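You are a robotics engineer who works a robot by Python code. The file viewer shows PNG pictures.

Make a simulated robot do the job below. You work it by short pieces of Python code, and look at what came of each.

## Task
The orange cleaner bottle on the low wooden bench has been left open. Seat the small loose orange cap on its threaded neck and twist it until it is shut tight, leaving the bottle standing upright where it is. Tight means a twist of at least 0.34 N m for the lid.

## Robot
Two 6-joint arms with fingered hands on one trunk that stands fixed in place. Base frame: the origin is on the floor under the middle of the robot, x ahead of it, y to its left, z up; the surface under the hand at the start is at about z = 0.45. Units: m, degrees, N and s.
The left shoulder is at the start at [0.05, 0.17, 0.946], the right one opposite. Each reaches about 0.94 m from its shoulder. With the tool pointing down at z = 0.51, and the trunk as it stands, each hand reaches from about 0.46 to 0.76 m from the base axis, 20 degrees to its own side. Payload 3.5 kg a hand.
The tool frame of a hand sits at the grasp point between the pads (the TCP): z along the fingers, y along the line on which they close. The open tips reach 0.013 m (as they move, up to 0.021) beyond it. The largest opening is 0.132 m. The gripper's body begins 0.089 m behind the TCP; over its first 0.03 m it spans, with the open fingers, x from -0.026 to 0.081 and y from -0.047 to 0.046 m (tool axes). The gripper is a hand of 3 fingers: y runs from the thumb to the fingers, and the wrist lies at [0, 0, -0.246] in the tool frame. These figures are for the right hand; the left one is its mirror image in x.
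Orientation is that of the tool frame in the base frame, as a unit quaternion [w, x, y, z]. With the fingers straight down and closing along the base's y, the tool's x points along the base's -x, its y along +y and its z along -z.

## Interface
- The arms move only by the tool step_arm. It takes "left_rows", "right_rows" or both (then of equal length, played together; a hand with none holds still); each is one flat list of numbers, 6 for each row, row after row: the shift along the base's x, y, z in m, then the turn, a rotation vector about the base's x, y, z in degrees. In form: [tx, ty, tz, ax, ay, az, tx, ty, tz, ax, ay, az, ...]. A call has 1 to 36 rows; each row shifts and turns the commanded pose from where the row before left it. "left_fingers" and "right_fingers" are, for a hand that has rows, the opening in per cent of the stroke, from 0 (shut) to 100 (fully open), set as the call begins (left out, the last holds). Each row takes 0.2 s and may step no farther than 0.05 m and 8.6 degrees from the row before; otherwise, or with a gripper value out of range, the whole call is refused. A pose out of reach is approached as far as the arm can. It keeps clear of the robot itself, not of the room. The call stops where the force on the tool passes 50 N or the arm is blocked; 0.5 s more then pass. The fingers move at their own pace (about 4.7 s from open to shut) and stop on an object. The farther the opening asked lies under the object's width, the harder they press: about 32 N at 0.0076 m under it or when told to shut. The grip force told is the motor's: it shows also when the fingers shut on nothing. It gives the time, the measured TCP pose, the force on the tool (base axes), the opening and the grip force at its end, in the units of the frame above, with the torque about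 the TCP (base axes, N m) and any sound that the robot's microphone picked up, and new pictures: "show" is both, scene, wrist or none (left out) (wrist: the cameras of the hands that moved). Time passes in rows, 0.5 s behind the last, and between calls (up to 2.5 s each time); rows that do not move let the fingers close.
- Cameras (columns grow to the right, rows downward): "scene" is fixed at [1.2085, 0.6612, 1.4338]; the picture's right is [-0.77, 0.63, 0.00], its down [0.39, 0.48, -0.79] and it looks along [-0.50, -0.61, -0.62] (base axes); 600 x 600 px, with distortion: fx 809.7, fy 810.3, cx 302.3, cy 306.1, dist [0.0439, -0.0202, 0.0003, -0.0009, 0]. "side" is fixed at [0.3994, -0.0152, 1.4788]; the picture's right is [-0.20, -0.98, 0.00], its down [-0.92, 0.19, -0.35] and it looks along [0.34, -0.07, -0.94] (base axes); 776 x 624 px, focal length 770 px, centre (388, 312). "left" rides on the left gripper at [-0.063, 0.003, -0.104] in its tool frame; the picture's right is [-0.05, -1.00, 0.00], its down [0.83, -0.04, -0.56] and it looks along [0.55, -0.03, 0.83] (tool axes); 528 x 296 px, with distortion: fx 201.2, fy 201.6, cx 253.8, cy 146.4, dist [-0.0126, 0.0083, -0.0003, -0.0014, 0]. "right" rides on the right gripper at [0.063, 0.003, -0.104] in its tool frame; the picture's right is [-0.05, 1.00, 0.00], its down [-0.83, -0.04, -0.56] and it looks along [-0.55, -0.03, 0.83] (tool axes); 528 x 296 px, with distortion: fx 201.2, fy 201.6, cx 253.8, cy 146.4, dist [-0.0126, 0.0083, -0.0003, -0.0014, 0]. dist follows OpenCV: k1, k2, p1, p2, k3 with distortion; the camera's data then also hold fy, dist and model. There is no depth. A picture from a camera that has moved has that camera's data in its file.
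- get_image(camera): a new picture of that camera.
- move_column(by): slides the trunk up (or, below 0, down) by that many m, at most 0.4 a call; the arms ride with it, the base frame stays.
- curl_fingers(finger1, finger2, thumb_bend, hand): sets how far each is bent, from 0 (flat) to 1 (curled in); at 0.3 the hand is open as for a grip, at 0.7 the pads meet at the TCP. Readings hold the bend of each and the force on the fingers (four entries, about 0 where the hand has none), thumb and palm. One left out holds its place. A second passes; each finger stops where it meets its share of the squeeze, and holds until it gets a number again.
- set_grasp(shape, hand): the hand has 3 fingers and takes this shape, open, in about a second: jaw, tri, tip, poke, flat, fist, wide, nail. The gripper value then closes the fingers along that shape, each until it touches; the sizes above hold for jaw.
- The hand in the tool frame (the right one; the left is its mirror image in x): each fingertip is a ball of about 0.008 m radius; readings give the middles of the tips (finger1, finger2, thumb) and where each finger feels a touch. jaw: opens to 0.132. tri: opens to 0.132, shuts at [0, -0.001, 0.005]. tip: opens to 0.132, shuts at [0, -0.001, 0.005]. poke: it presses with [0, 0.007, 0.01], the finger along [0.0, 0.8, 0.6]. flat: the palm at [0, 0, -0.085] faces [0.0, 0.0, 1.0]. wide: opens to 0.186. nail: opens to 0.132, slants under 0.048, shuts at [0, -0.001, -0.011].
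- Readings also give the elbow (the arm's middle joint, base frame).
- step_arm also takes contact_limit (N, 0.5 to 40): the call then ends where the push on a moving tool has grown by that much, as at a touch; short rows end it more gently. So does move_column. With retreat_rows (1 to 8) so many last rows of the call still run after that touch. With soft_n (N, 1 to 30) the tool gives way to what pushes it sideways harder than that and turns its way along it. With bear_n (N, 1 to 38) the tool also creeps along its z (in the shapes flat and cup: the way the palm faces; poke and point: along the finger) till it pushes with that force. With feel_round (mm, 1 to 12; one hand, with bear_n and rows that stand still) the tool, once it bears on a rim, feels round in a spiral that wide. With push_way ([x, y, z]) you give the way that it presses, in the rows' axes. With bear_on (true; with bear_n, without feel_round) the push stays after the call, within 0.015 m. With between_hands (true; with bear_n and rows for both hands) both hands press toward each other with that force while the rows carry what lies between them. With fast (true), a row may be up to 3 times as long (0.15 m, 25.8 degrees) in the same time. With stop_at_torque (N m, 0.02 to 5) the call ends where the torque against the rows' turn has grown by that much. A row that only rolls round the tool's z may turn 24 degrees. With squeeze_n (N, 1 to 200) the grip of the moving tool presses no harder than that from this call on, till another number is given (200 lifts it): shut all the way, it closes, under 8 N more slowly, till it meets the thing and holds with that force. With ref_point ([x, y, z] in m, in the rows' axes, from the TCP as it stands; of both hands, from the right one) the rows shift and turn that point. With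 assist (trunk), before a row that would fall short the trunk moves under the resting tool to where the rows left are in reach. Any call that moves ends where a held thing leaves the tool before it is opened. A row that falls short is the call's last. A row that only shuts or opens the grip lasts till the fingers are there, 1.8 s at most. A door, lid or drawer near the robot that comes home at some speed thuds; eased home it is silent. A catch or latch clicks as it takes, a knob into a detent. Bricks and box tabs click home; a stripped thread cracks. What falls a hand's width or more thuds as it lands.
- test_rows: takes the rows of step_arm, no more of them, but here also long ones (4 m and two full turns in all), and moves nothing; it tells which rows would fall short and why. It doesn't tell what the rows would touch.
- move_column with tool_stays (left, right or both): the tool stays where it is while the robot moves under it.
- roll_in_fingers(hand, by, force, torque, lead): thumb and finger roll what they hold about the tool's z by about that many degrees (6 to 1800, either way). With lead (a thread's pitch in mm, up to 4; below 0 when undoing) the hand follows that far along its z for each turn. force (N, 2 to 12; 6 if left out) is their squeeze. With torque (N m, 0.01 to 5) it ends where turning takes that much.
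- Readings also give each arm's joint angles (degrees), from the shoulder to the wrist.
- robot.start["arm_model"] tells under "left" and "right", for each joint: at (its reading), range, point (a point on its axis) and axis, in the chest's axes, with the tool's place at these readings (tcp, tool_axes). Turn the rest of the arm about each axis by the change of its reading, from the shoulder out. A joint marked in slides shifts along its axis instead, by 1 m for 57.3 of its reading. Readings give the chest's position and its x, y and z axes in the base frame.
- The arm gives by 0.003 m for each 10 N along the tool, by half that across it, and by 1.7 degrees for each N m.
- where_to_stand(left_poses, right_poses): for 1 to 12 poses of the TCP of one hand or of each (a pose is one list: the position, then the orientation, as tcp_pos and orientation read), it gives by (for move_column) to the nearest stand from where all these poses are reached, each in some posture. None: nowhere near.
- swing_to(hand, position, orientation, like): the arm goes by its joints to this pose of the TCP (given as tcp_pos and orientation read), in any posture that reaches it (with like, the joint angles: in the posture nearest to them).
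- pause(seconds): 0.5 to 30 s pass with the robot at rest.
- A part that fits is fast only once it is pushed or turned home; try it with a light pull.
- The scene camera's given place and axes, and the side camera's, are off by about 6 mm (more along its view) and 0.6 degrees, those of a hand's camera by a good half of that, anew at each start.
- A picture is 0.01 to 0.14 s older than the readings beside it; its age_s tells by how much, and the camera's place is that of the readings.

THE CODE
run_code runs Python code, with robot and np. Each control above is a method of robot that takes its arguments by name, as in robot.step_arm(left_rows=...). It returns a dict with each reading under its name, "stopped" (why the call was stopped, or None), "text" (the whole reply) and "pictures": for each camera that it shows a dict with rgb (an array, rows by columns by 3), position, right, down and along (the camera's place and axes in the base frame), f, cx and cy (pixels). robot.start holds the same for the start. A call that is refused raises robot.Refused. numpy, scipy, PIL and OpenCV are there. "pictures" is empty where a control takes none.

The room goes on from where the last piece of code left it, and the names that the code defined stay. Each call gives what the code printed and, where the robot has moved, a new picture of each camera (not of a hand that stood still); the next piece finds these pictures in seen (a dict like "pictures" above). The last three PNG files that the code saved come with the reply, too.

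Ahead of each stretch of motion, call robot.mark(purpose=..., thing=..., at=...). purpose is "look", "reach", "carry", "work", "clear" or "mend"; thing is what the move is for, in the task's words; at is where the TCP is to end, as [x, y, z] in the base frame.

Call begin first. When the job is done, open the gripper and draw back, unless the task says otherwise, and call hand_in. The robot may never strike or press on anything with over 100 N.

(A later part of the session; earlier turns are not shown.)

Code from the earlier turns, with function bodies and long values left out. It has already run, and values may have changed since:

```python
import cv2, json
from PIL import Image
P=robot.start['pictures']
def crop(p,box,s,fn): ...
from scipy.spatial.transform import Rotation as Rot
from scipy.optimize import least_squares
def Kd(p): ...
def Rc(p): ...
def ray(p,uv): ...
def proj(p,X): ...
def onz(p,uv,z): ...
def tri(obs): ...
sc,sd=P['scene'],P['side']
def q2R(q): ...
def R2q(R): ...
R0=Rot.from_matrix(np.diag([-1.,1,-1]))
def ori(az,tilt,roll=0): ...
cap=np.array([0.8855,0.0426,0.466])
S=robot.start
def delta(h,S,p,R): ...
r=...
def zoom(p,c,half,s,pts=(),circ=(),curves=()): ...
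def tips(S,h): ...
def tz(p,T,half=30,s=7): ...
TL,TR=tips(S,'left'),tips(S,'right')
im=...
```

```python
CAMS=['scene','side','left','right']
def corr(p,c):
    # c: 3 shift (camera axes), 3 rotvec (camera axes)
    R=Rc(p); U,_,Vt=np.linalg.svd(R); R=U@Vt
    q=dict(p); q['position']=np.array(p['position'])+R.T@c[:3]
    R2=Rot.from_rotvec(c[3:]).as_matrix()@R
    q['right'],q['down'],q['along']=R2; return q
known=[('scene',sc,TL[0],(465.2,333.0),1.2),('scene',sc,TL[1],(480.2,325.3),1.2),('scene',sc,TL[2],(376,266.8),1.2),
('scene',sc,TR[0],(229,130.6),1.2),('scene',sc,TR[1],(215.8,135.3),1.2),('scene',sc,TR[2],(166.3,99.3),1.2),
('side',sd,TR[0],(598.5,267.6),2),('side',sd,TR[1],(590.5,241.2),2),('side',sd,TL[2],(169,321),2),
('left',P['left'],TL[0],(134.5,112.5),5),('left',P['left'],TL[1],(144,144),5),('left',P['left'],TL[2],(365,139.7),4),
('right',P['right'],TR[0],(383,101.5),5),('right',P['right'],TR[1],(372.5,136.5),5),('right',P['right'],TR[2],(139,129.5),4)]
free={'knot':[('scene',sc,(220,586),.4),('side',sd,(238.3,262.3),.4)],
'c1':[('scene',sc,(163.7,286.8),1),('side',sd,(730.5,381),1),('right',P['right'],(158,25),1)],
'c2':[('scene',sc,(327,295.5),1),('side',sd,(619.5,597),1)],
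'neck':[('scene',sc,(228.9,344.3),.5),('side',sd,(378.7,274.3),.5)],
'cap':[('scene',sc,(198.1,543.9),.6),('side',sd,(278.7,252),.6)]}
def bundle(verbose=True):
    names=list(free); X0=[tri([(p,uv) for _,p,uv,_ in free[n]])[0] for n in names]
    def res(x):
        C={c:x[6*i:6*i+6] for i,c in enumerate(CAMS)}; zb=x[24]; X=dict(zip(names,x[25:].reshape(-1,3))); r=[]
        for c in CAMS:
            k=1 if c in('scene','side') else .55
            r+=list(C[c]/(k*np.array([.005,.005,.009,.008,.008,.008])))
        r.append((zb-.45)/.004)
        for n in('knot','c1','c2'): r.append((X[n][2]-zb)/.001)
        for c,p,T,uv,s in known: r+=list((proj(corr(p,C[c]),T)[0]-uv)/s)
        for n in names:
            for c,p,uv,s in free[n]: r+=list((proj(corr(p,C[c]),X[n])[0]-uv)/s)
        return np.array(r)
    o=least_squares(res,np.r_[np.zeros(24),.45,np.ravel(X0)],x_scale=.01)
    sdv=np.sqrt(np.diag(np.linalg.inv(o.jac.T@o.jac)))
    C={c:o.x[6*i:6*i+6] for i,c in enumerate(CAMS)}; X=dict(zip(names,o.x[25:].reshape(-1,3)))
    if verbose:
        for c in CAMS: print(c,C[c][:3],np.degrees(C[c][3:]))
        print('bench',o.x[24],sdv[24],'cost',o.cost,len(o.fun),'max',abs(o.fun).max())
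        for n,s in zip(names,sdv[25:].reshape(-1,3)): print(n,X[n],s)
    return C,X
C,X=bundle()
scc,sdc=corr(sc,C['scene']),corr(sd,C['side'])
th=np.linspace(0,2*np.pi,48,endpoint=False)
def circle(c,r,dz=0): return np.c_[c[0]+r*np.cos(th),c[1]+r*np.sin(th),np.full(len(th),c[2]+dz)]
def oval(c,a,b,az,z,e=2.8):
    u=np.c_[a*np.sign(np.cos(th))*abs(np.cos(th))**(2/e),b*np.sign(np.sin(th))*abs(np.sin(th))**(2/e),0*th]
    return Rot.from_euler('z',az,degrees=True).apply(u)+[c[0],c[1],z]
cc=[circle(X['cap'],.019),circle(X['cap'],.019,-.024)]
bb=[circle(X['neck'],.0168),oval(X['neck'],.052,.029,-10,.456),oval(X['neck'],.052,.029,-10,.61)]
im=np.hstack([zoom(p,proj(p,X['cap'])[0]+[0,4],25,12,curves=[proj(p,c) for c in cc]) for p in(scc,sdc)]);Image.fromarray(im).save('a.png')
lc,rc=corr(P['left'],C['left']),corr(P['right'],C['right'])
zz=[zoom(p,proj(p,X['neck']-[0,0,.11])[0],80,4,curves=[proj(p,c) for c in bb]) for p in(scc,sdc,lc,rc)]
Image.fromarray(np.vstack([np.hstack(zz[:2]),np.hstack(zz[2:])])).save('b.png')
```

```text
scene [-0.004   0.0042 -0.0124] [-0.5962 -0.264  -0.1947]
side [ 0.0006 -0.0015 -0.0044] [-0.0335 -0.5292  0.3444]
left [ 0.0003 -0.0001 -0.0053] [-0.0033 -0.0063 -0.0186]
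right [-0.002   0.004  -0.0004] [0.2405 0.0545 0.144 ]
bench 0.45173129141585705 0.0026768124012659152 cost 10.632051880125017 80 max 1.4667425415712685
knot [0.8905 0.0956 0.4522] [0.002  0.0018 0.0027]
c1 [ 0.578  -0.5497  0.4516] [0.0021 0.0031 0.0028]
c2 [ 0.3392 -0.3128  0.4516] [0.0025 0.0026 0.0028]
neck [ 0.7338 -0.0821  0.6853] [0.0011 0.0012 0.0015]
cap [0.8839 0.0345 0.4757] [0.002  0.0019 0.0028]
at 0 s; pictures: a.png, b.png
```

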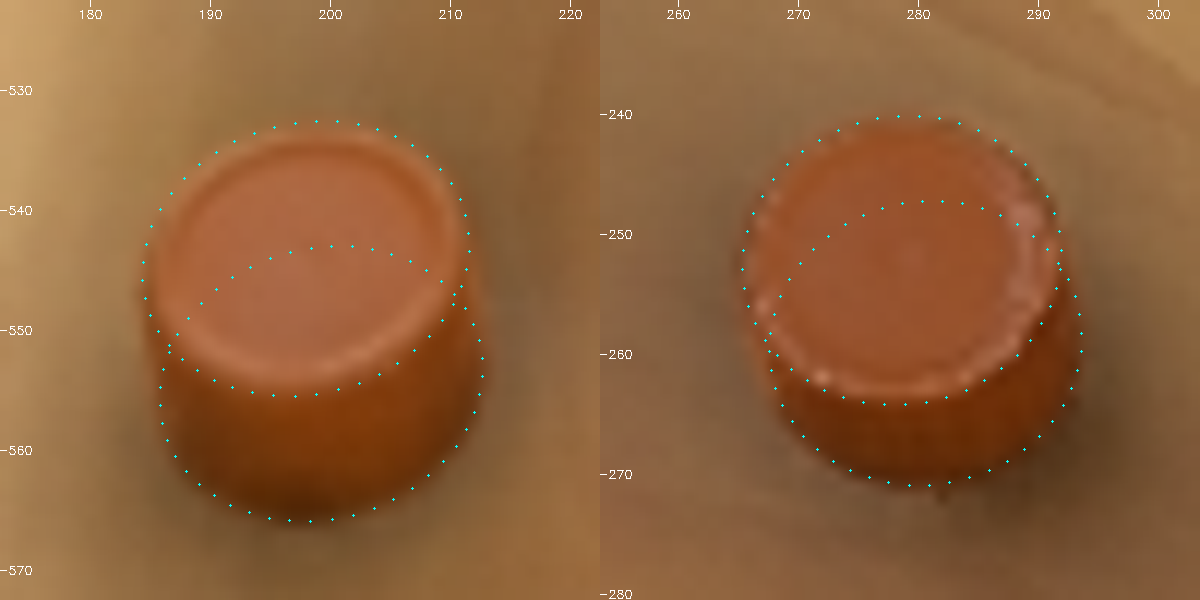

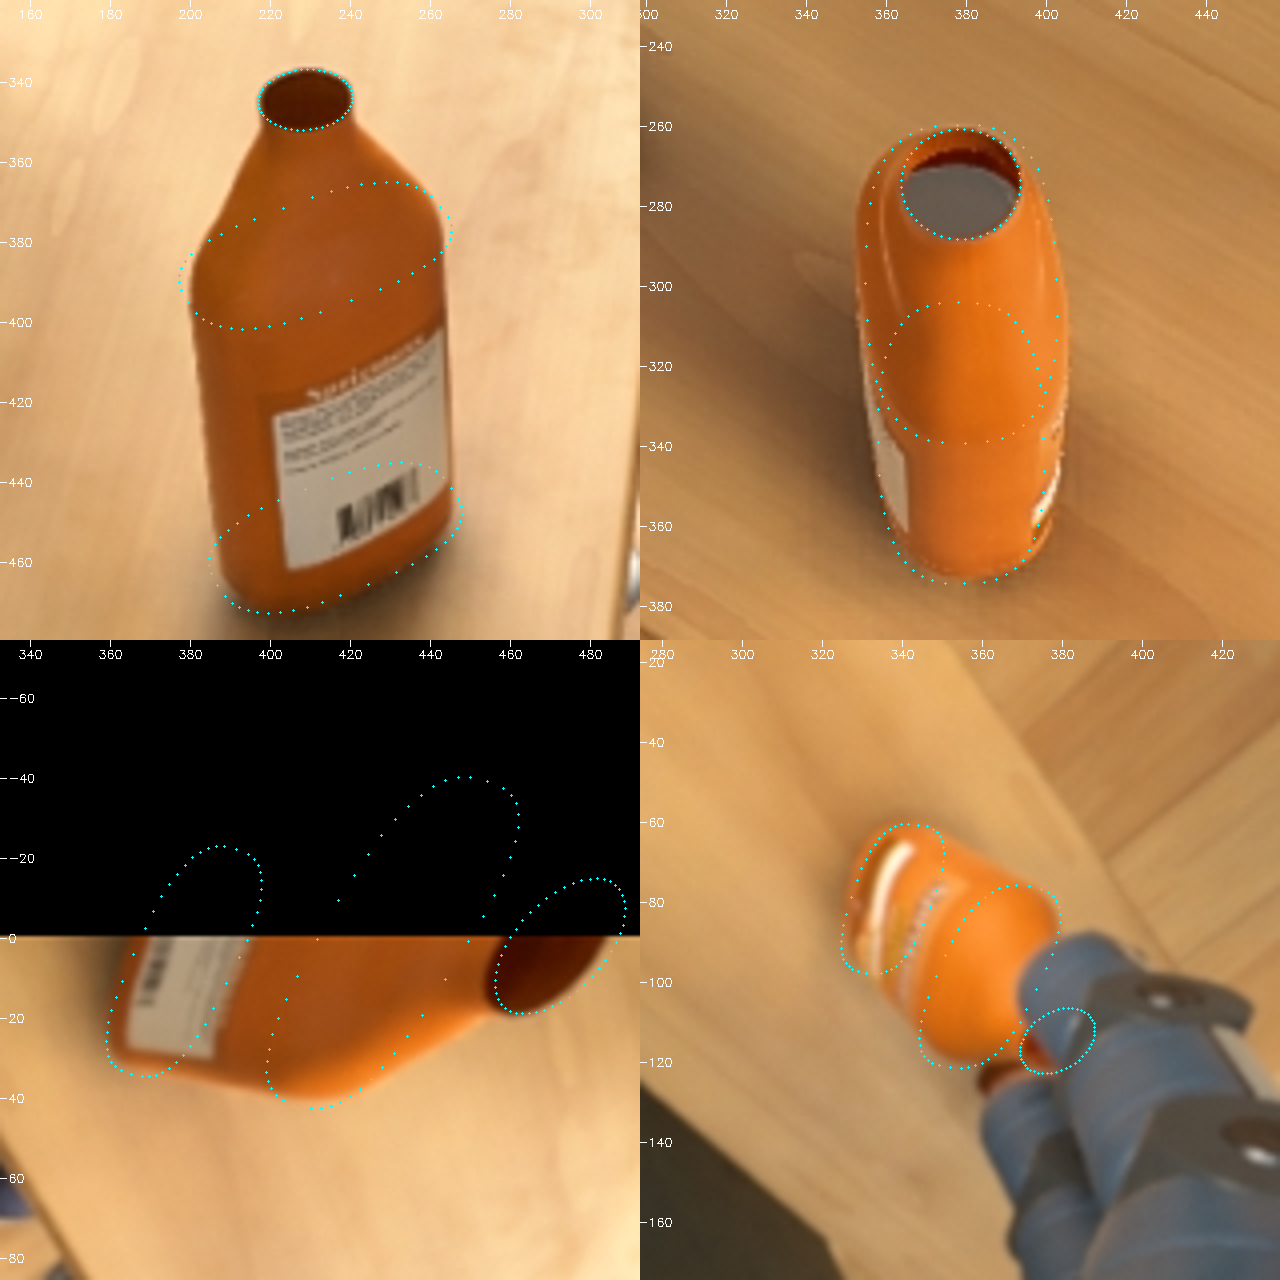

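```python
def prof(n):
    t=np.linspace(0,1,n+1); return (1-np.cos(np.pi*t))/2
def path(h,S,p,R=None,n=None,via=None):
    p0=np.array(S[h+'_tcp_pos']);Ra=q2R(S[h+'_orientation']);p=np.array(p,float)
    rv=np.zeros(3) if R is None else (R*Ra.inv()).as_rotvec(degrees=True)
    ctrl=[p0]+[np.array(v,float) for v in(via or[])]+[p]
    def bez(t):
        c=list(ctrl)
        while len(c)>1: c=[a*(1-t)+b*t for a,b in zip(c,c[1:])]
        return c[0]
    L=sum(np.linalg.norm(b-a) for a,b in zip(ctrl,ctrl[1:]))
    if n is None: n=int(max(3,np.ceil(L*1.57/.035),np.ceil(np.linalg.norm(rv)*1.57/7)))
    s=prof(n); pts=np.array([bez(t) for t in s])
    return [float(v) for v in np.c_[np.diff(pts,axis=0),np.outer(np.diff(s),rv)].ravel()]
def rep(r,hs=('left','right')):
    print('stopped',r['stopped'],'t',r['time'],'chest',r.get('chest position'))
    for l in r['text'].split('\n'):
        if any(l.startswith(h+'_') for h in hs) or not l.startswith(('left_','right_','chest','time','trunk')): print(' ',l)
capT=X['cap'].copy(); neck=X['neck'].copy()
RL=ori(-9.4,38)
g=np.array([capT[0],capT[1],0.4517+0.0168])-RL.apply([0,0,0.008])
hov=g+[-0.004,0,0.05]
rows=path('left',S,hov+[0,0,.26],RL)
t=robot.test_rows(left_rows=rows);print(t['text'])
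if 'every row' in t['text']:
    robot.mark(purpose='reach',thing='small loose orange cap',at=list(map(float,hov)))
    S1=robot.step_arm(left_rows=rows,left_fingers=48,show='both');rep(S1,('left',))
    if not S1['stopped']:
        S=robot.move_column(by=-0.26);rep(S)
    Image.fromarray(S1['pictures']['left']['rgb']).resize((1056,592),Image.BICUBIC).save('a.png')
```

```text
every row is in reach
left fingertips at the last pose, as now bent (base frame): [[0.899, 0.107, 0.789], [0.88, 0.11, 0.774], [0.865, -0.039, 0.783]]
stopped None t 4.0 chest [0.0014, 0.0015, 0.9451]
  left_tcp_pos: [0.8754, 0.0357, 0.7854]
  left_orientation: [0.323, 0.077, 0.943, -0.026]
  left_force: [0.5, -0.4, 0.0]
  left_ft_torque: [-0.02, 0.01, 0.0]
  left_opening: 0.0634
  left_gripper_force: 0.0
  left_shape: jaw
  left_bend: [0.51, 0.51, 0.51]
  left_finger forces: [0.0, 0.0, 0.1, 0.1, 0.0, 0.0]
  left_fingertips: [[-0.0104, 0.0397, 0.0059], [0.0116, 0.0407, 0.005], [-0.0002, -0.041, 0.0037]]
  left_joint angles: [-9.2, 92.9, 0.0, 15.3, 0.0, -55.2, 90.0]
  left_elbow: [0.6283, 0.074, 0.976]
  left joints allow a turn about the tool's z of: [260.0, -80.0]
stopped None t 7.4 chest [0.001, 0.0001, 0.688]
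  left_tcp_pos: [0.8755, 0.0363, 0.5271]
  left_orientation: [0.323, 0.077, 0.943, -0.026]
  left_force: [-0.4, -0.3, 0.5]
  left_ft_torque: [0.03, -0.03, 0.0]
  left_opening: 0.0634
  left_gripper_force: 0.0
  left_shape: jaw
  left_bend: [0.51, 0.51, 0.51]
  left_finger forces: [0.0, 0.0, 0.0, 0.1, 0.0, 0.1]
  left_fingertips: [[-0.0104, 0.0397, 0.0059], [0.0116, 0.0407, 0.005], [-0.0002, -0.041, 0.0037]]
  left_joint angles: [-9.2, 92.9, 0.0, 15.2, 0.0, -55.2, 90.0]
  left_elbow: [0.6293, 0.0755, 0.7192]
  right_tcp_pos: [0.6196, -0.31, 0.6674]
  right_orientation: [0.001, 0.0, 1.0, 0.0]
  right_force: [-0.4, -0.3, -0.2]
  right_ft_torque: [0.03, 0.0, 0.02]
  right_opening: 0.1317
  right_gripper_force: 0.2
  right_shape: jaw
  right_bend: [0.3, 0.3, 0.3]
  right_finger forces: [0.1, 0.0, 0.0, 0.0, 0.0, 0.0]
  right_fingertips: [[0.0124, 0.0739, 0.0048], [-0.0118, 0.0743, 0.0044], [-0.0006, -0.0755, 0.0041]]
  right_joint angles: [13.7, 111.2, 0.0, 11.9, 0.0, -111.1, -103.7]
  right_elbow: [0.5268, -0.2838, 0.8799]
at 7 s; pictures: scene, right, left, side, a.png
```

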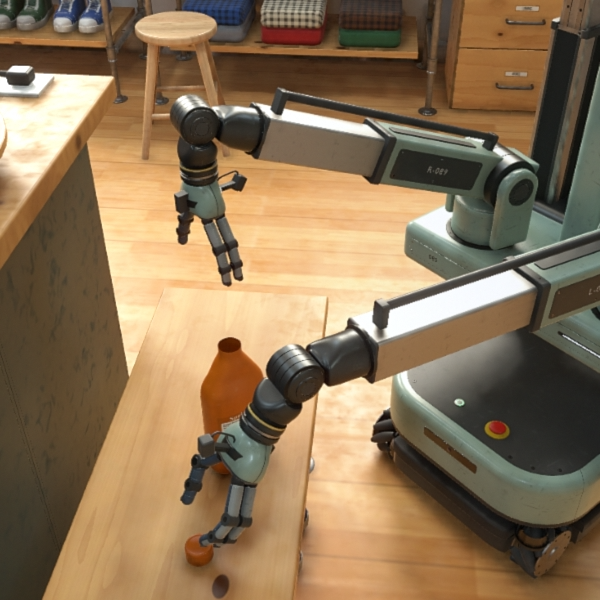

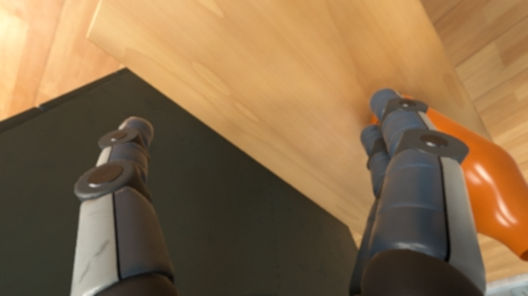

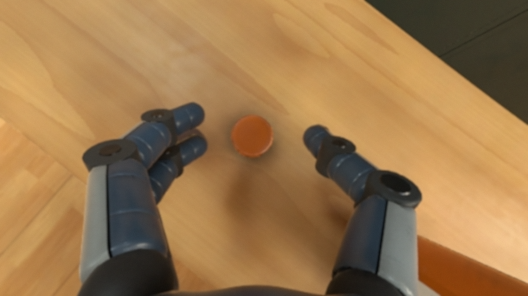

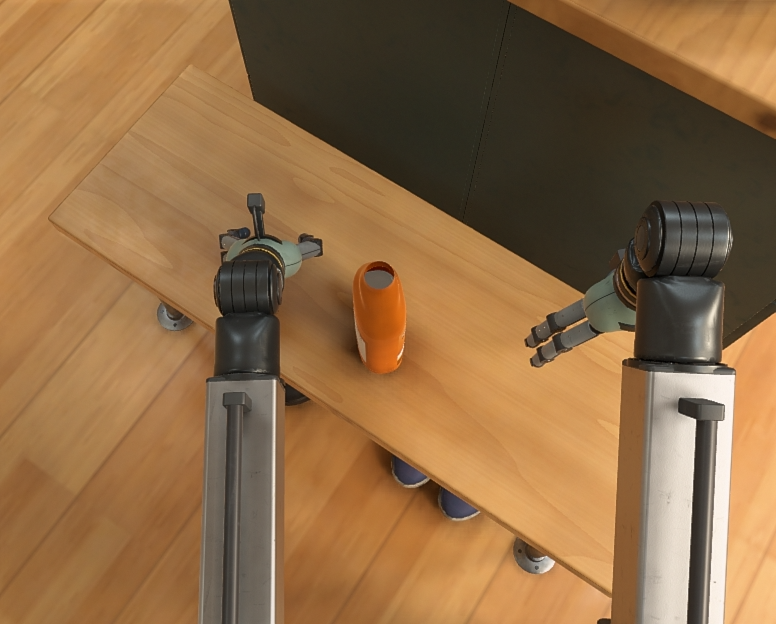

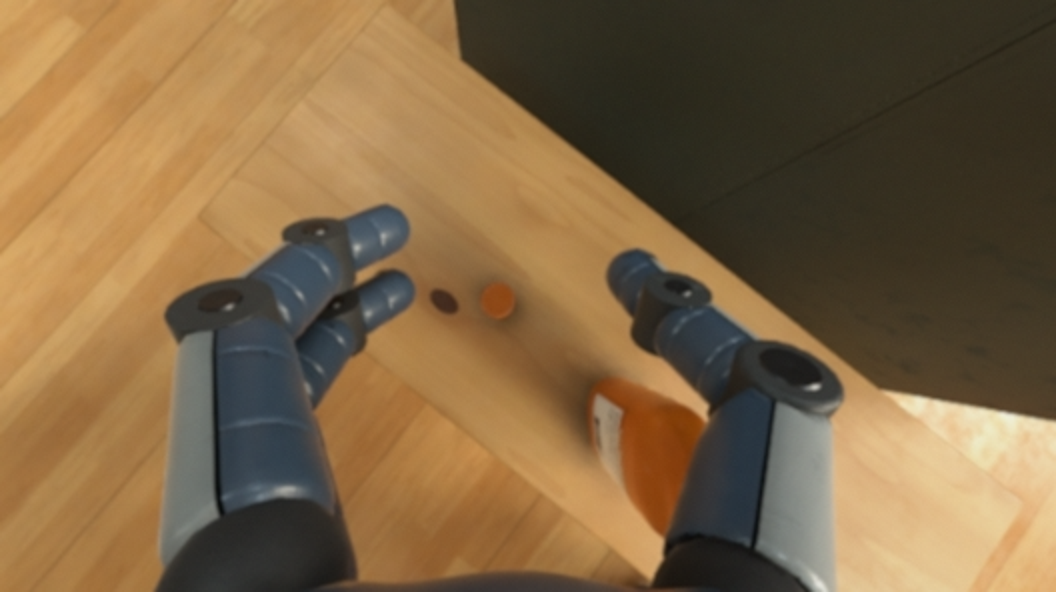

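```python
S2=S;P2=dict(seen);P1=S1['pictures']
TL2,TR2,TL1=tips(S2,'left'),tips(S2,'right'),tips(S1,'left')
l2=corr(P2['left'],C['left']);s2=corr(P2['scene'],C['scene']);d2=corr(P2['side'],C['side'])
Image.fromarray(np.hstack([tz(l2,TL2[:2],35,7),zoom(l2,proj(l2,capT)[0],35,7,curves=[proj(l2,circle(capT,.019))]),tz(l2,TL2[2:],35,7)])).save('a.png')
print(P1.keys())
s1=corr(P1['scene'],C['scene']);l1=corr(P1['left'],C['left'])
d1=corr(P1['side'],C['side']) if 'side' in P1 else d2
Image.fromarray(np.vstack([np.hstack([tz(s2,TL2[:2],20,10),tz(s2,TL2[2:],20,10),tz(s2,TR2[:2],20,10)]),np.hstack([tz(d2,TR2[:2],20,10),tz(s1,TL1[:2],20,10),tz(s1,TL1[2:],20,10)]),np.hstack([tz(d2,TL2[:1],20,10),tz(d1,TL1[:1],20,10),zoom(l1,(236,150),25,8,pts=proj(l1,[capT,X['knot']]))])])).save('b.png')
print(proj(l2,TL2),proj(l2,capT),proj(l1,[capT,X['knot'],X['c1']]))
print(proj(s2,TL2),proj(s2,TR2),proj(d2,TR2),proj(s1,TL1))
```

```text
dict_keys(['scene', 'left'])
[[189.693  113.9352]
 [191.8667 144.3429]
 [315.5562 135.9739]] [[252.1958 133.6333]] [[249.9839 150.2863]
 [222.8271 151.1068]
 [518.2625 253.0189]]
[[205.2235 542.2727]
 [218.356  542.961 ]
 [187.3479 499.632 ]] [[237.7271 276.3346]
 [225.8334 281.7257]
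 [181.2233 240.485 ]] [[536.4273 360.0684]
 [530.4465 339.7793]
 [660.4887 324.2196]] [[188.8571 401.8262]
 [204.4056 404.7746]
 [169.1091 361.4639]]
at 7 s; pictures: a.png, b.png
```

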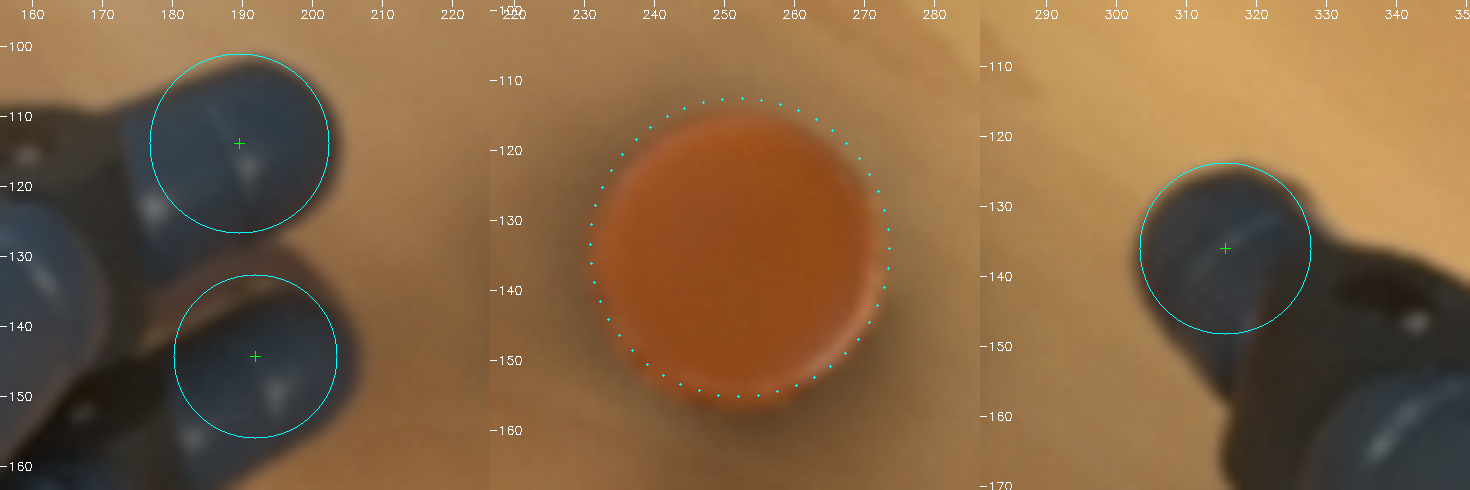

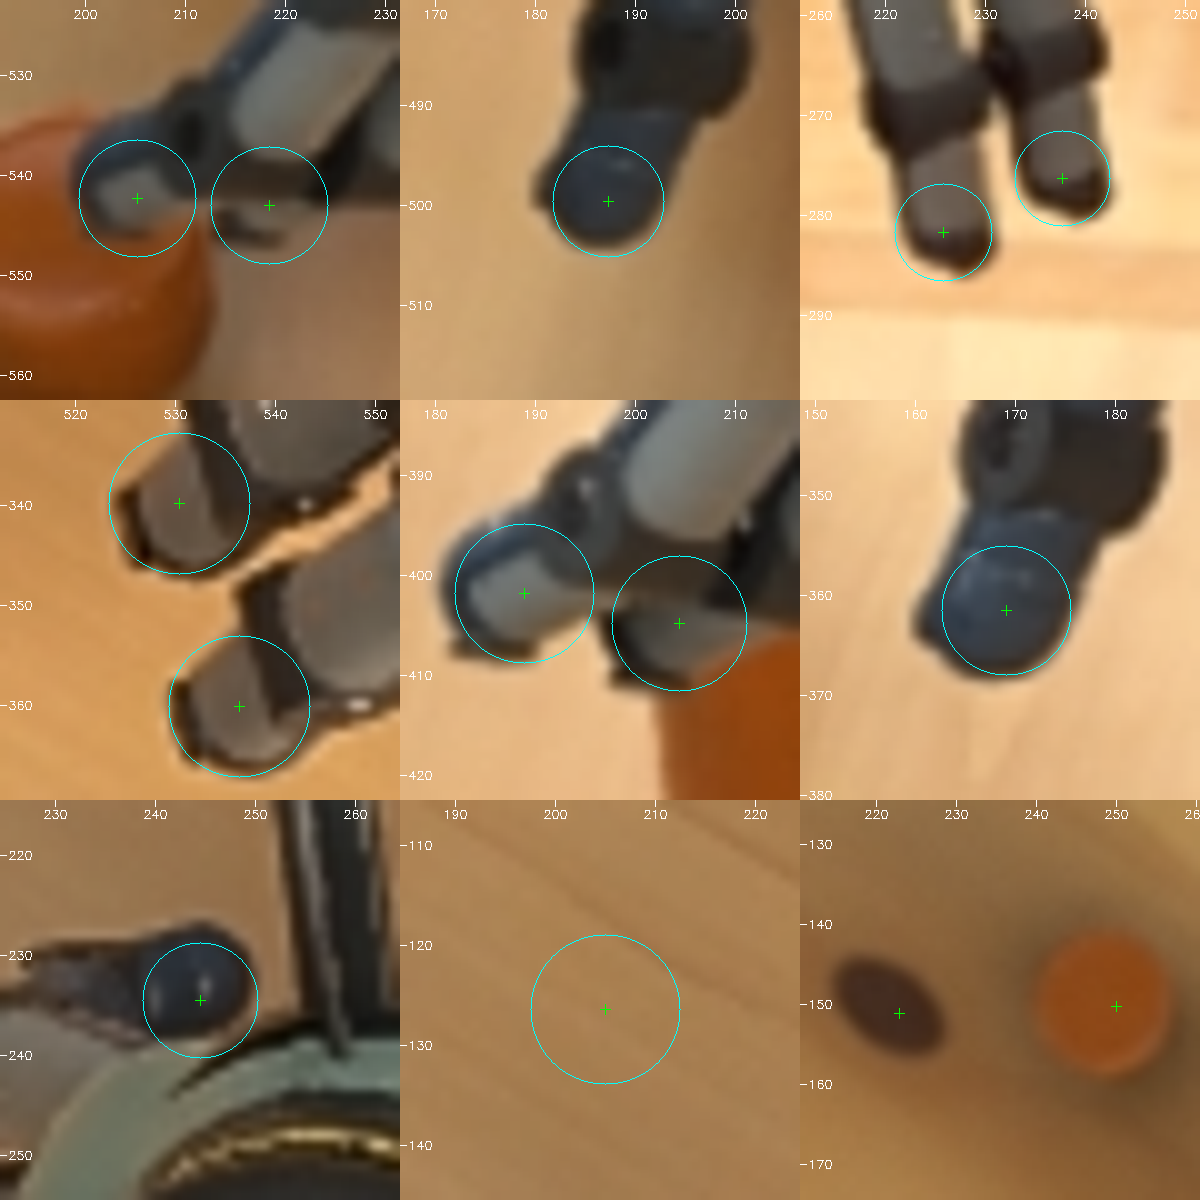

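```python
known+=[('left',P2['left'],TL2[0],(191.3,114.6),1.5),('left',P2['left'],TL2[1],(194.8,146),1.5),('left',P2['left'],TL2[2],(315,136.8),1.5),
('scene',P2['scene'],TL2[0],(204.2,540.3),1),('scene',P2['scene'],TL2[1],(217.5,541),1.2),('scene',P2['scene'],TL2[2],(186.6,498.6),1),
('scene',P2['scene'],TR2[0],(237.7,275.4),1),('scene',P2['scene'],TR2[1],(226,280.8),1),
('side',P2['side'],TR2[0],(536.6,359.3),1.2),('side',P2['side'],TR2[1],(530.8,339.8),1.2),('side',P2['side'],TL2[0],(244,232.5),1.2),
('scene',P1['scene'],TL1[0],(187.6,401),1.2),('scene',P1['scene'],TL1[1],(203.4,404),1.2),('scene',P1['scene'],TL1[2],(168.2,361.8),1.2)]
free['cap']+=[('left',P2['left'],(252.1,135.7),.6),('left',P1['left'],(248.4,150),.4)]
free['knot']+=[('left',P1['left'],(221.6,150.4),.4)]
C,X=bundle()
l2=corr(P2['left'],C['left'])
print(21.0/201.4*((X['cap']-l2['position'])@l2['along']))
print(TL2, TL2.mean(0)-S['left_tcp_pos'])
```

```text
scene [-0.0035  0.0035 -0.0139] [-0.5315 -0.2658 -0.0565]
side [ 0.0012 -0.0029 -0.0039] [ 0.1167 -0.4822  0.4066]
left [-0.0013 -0.0014 -0.0072] [ 0.341  -0.4648  0.0549]
right [-0.0019  0.004  -0.0004] [0.2306 0.0412 0.1274]
bench 0.44956319481370366 0.0016020218297420616 cost 20.038887082707618 114 max 1.8435207072379747
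knot [0.8899 0.0965 0.4499] [0.0007 0.0008 0.0014]
c1 [ 0.5778 -0.5501  0.4494] [0.0016 0.0021 0.0018]
c2 [ 0.3382 -0.3134  0.4494] [0.0017 0.0018 0.0018]
neck [ 0.7335 -0.0819  0.6839] [0.0006 0.0007 0.0011]
cap [0.8829 0.0351 0.4733] [0.0006 0.0007 0.0016]
0.019065120976414336
[[ 0.8936  0.0736  0.5288]
 [ 0.8761  0.0775  0.5161]
 [ 0.8713 -0.0045  0.5243]] [ 0.0048  0.0125 -0.004 ]
at 7 s; pictures: none, as the robot has not moved
```

```python
capT=X['cap'].copy(); neck=X['neck'].copy()
RL=q2R(S['left_orientation'])
g=capT-RL.apply([0.0003,0.0004,0.0046]); g[2]=0.4702
rows=path('left',S,g,n=6)
t=robot.test_rows(left_rows=rows);print(g,t['text'])
robot.mark(purpose='reach',thing='small loose orange cap',at=list(map(float,g)))
S=robot.step_arm(left_rows=rows,left_fingers=38);rep(S,('left',));print(tips(S,'left'))
```

```text
[0.8803 0.0352 0.4702] every row is in reach
left fingertips at the last pose, as now bent (base frame): [[0.899, 0.072, 0.472], [0.88, 0.075, 0.457], [0.876, -0.006, 0.466]]
stopped None t 8.9 chest [0.0008, 0.0001, 0.6885]
  left_tcp_pos: [0.8788, 0.0363, 0.4718]
  left_orientation: [0.323, 0.077, 0.943, -0.026]
  left_force: [1.2, -0.9, 2.8]
  left_ft_torque: [0.08, -0.02, -0.04]
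  left_opening: 0.05
  left_gripper_force: 0.1
  left_shape: jaw
  left_bend: [0.55, 0.55, 0.55]
  left_finger forces: [0.0, 3.2, 0.0, 0.1, 0.1, 0.1]
  left_fingertips: [[-0.0119, 0.0332, 0.0046], [0.0113, 0.033, 0.0049], [-0.0003, -0.0341, 0.0042]]
  left_touch: [-, [0.0162, 0.0327, 0.0143], -]
  left_joint angles: [-9.2, 88.2, 0.0, 15.4, 0.0, -50.4, 89.9]
  left_elbow: [0.6286, 0.0737, 0.67]
  left joints allow a turn about the tool's z of: [260.0, -80.0]
[[0.8962 0.0671 0.4755]
 [0.8783 0.0698 0.461 ]
 [0.8761 0.0022 0.4686]]
at 9 s; pictures: scene, left, side
```

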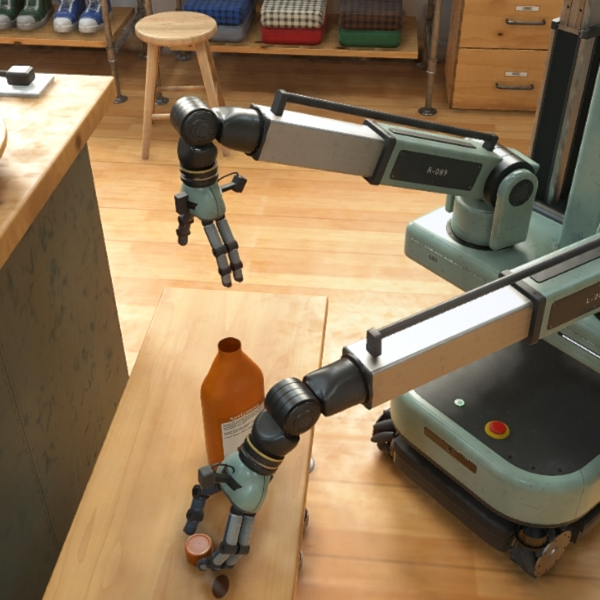

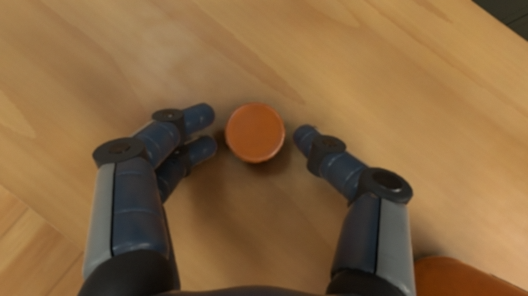

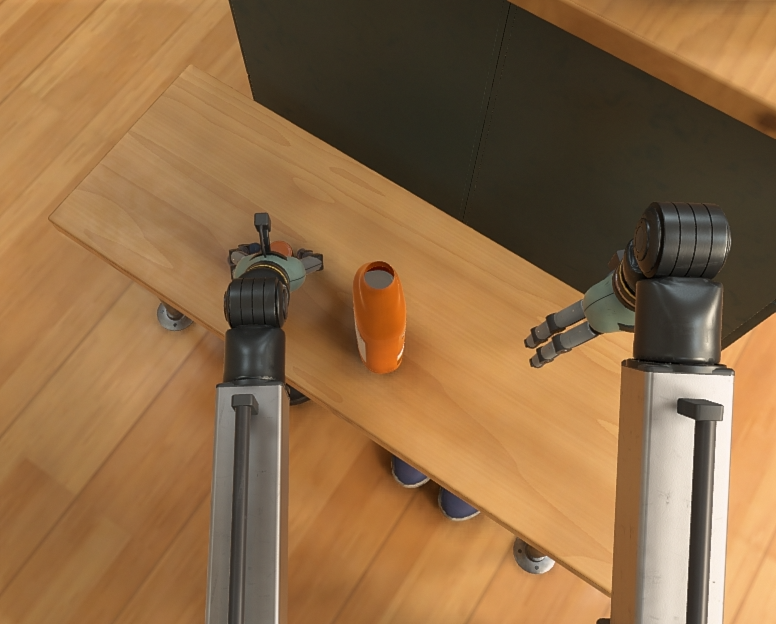

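```python
S3=S;P3=dict(seen)
robot.mark(purpose='reach',thing='small loose orange cap',at=[0.8795,0.036,0.472])
S=robot.step_arm(left_rows=[0.0007,0,0.0004,0,0,0]+[0]*6*4,left_fingers=0,squeeze_n=12);rep(S,('left',));print(tips(S,'left'))
pl=robot.get_image(camera='left')['pictures']['left'];ps=robot.get_image(camera='scene')['pictures']['scene']
def capview(p,c,half,s,R=None):
    R=R or Rot.identity()
    cu=[R.apply(circle([0,0,0],.019,dz))+c for dz in(0,-.024)]
    return zoom(p,proj(p,c)[0],half,s,curves=[proj(p,k) for k in cu])
Image.fromarray(np.vstack([np.hstack([capview(corr(a,C['left']),capT,60,5),capview(corr(b,C['scene']),capT,30,10)]) for a,b in((P3['left'],P3['scene']),(pl,ps))])).save('a.png')
```

```text
stopped None t 11.0 chest [0.0008, 0.0001, 0.6884]
  left_tcp_pos: [0.8812, 0.0363, 0.4707]
  left_orientation: [0.323, 0.077, 0.943, -0.024]
  left_force: [0.6, 0.0, 4.5]
  left_mean force: [0.05, 0.94, 3.17]
  left_ft_torque: [0.07, -0.01, -0.02]
  left_opening: 0.0336
  left_gripper_force: 12.0
  left_shape: jaw
  left_bend: [0.6, 0.6, 0.6]
  left_finger forces: [6.7, 6.1, 0.0, 0.0, 10.3, 0.1]
  left_fingertips: [[-0.0122, 0.0248, 0.0045], [0.0131, 0.0251, 0.005], [0.0, -0.0246, 0.0037]]
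  left_touch: [[-0.0096, 0.0201, 0.0038], [0.0115, 0.0219, 0.0105], [0.0004, -0.0183, 0.0035]]
  left_joint angles: [-9.2, 88.1, 0.0, 15.5, -0.2, -50.3, 89.9]
  left_elbow: [0.6305, 0.0767, 0.6704]
  left joints allow a turn about the tool's z of: [260.0, -80.0]
[[0.8974 0.0588 0.4747]
 [0.878  0.0623 0.4588]
 [0.8795 0.0117 0.4677]]
at 11 s; pictures: scene, left, side, a.png
```

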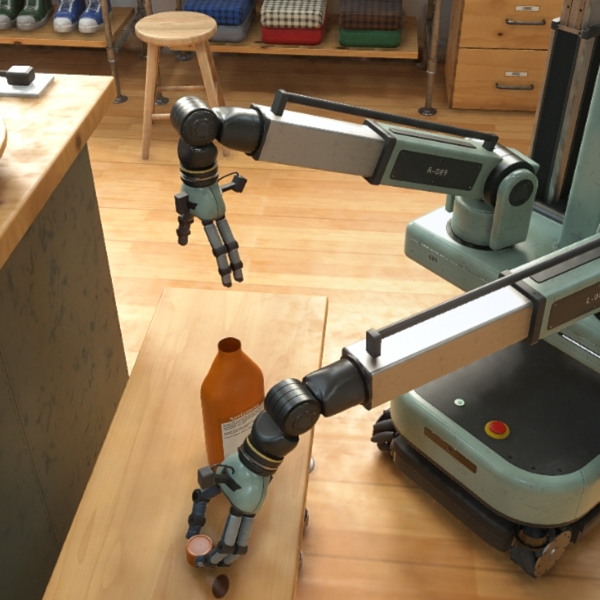

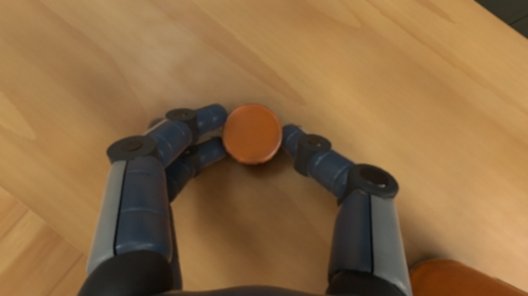

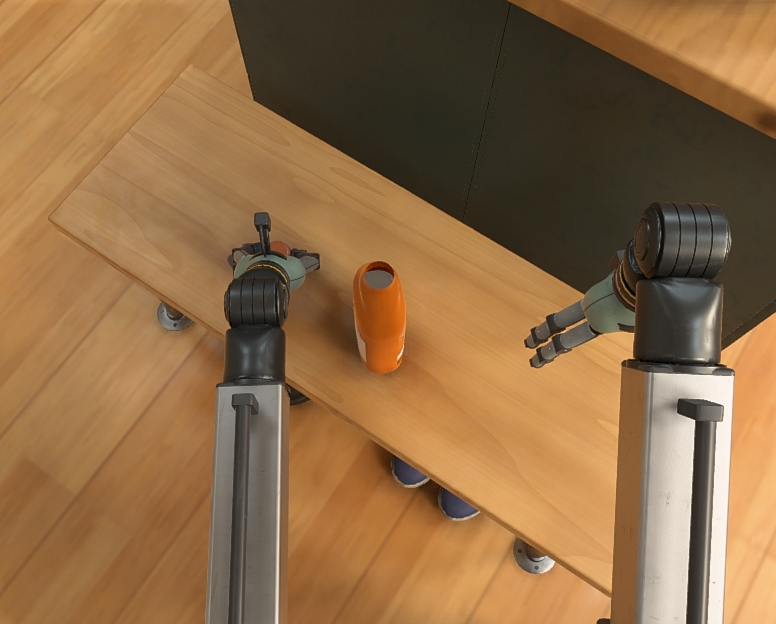

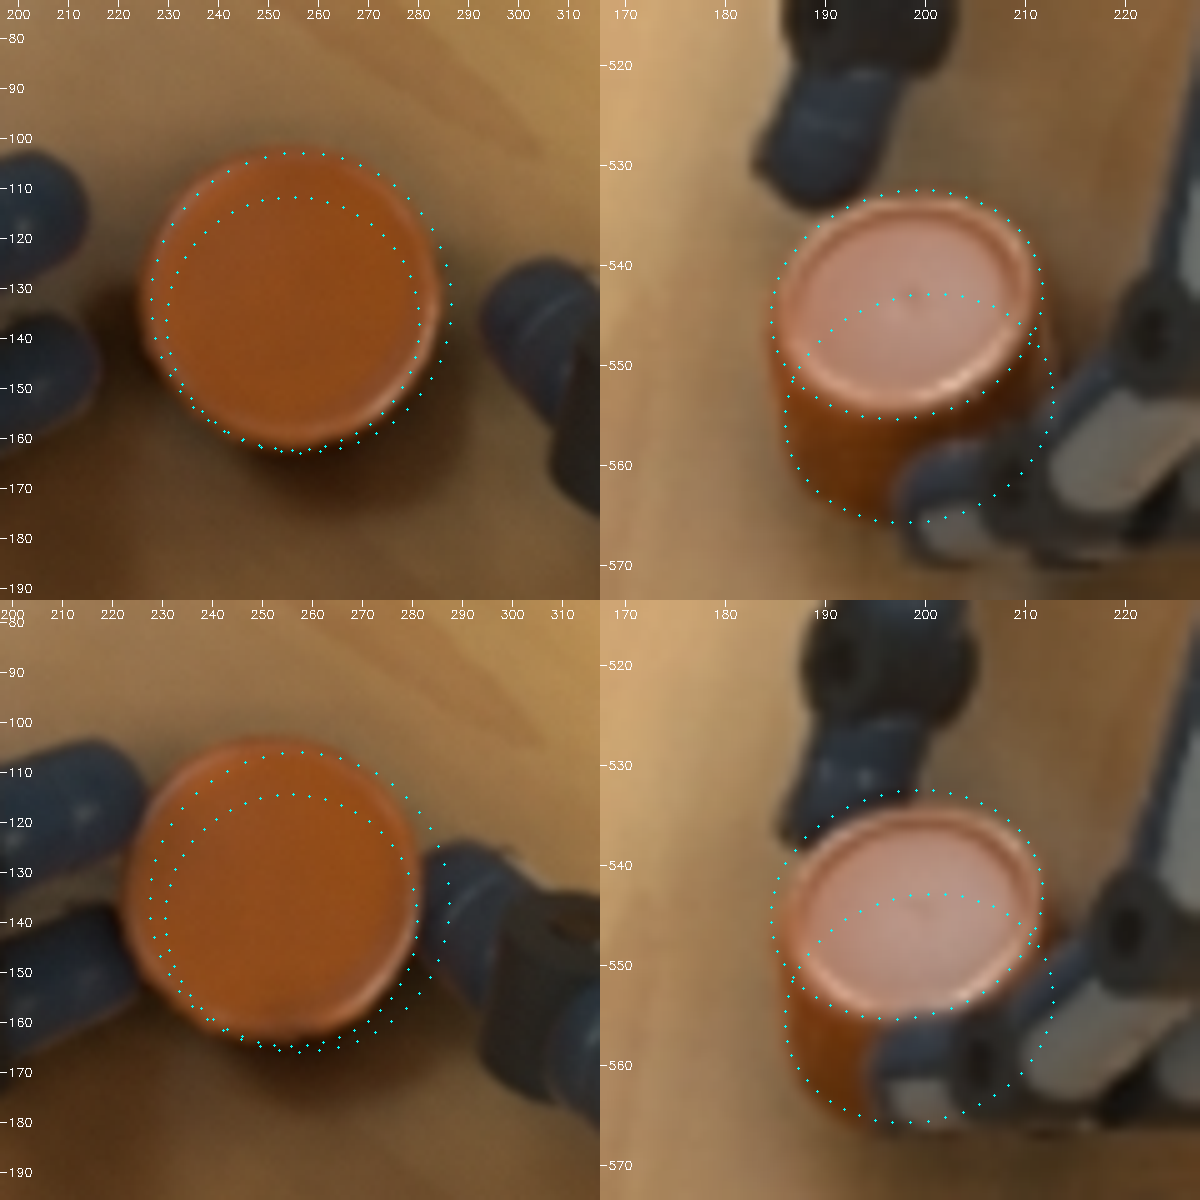

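```python
S4=S;P4=dict(seen)
robot.mark(purpose='carry',thing='small loose orange cap',at=[0.881,0.036,0.731])
S=robot.move_column(by=0.26);rep(S,('left',));print(tips(S,'left'))
pl=robot.get_image(camera='left')['pictures']['left'];ps=robot.get_image(camera='scene')['pictures']['scene'];pr=robot.get_image(camera='right')['pictures']['right']
c4=onz(corr(P4['left'],C['left']),(252,132.8),capT[2])
cap_tool=q2R(S4['left_orientation']).inv().apply(c4-S4['left_tcp_pos']);print(c4,cap_tool)
def capnow(S): return np.array(S['left_tcp_pos'])+q2R(S['left_orientation']).apply(cap_tool)
c=capnow(S)
Image.fromarray(np.hstack([capview(corr(pl,C['left']),c,50,5),capview(corr(ps,C['scene']),c,31,8)[:496].repeat(1,0) if False else capview(corr(ps,C['scene']),c,50,5),capview(corr(pr,C['right']),c,25,10)])).save('a.png')
Image.fromarray(capview(corr(ps,C['scene']),c,36,12)).save('b.png')
```

```text
stopped None t 15.1 chest [0.0011, 0.0009, 0.943]
  left_tcp_pos: [0.8808, 0.0351, 0.7288]
  left_orientation: [0.322, 0.077, 0.943, -0.026]
  left_force: [-0.1, -0.2, 1.0]
  left_ft_torque: [0.01, 0.02, -0.03]
  left_opening: 0.0327
  left_gripper_force: 8.4
  left_shape: jaw
  left_bend: [0.61, 0.59, 0.61]
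  left_finger forces: [3.8, 3.9, 0.0, 0.0, 6.9, 0.1]
  left_fingertips: [[-0.012, 0.0237, 0.0048], [0.0113, 0.0265, 0.0053], [0.0, -0.0246, 0.0037]]
  left_touch: [[-0.0091, 0.018, 0.0053], [0.0094, 0.0204, 0.0052], [0.0001, -0.0171, 0.0037]]
  left_joint angles: [-9.1, 88.4, 0.0, 15.5, 0.0, -50.7, 89.9]
  left_elbow: [0.6326, 0.0758, 0.9283]
[[0.8969 0.0565 0.7324]
 [0.8795 0.0622 0.7177]
 [0.879  0.0105 0.7259]]
[0.8851 0.0384 0.4733] [-0.0043  0.0028  0.0001]
at 15 s; pictures: scene, right, left, side, a.png, b.png
```

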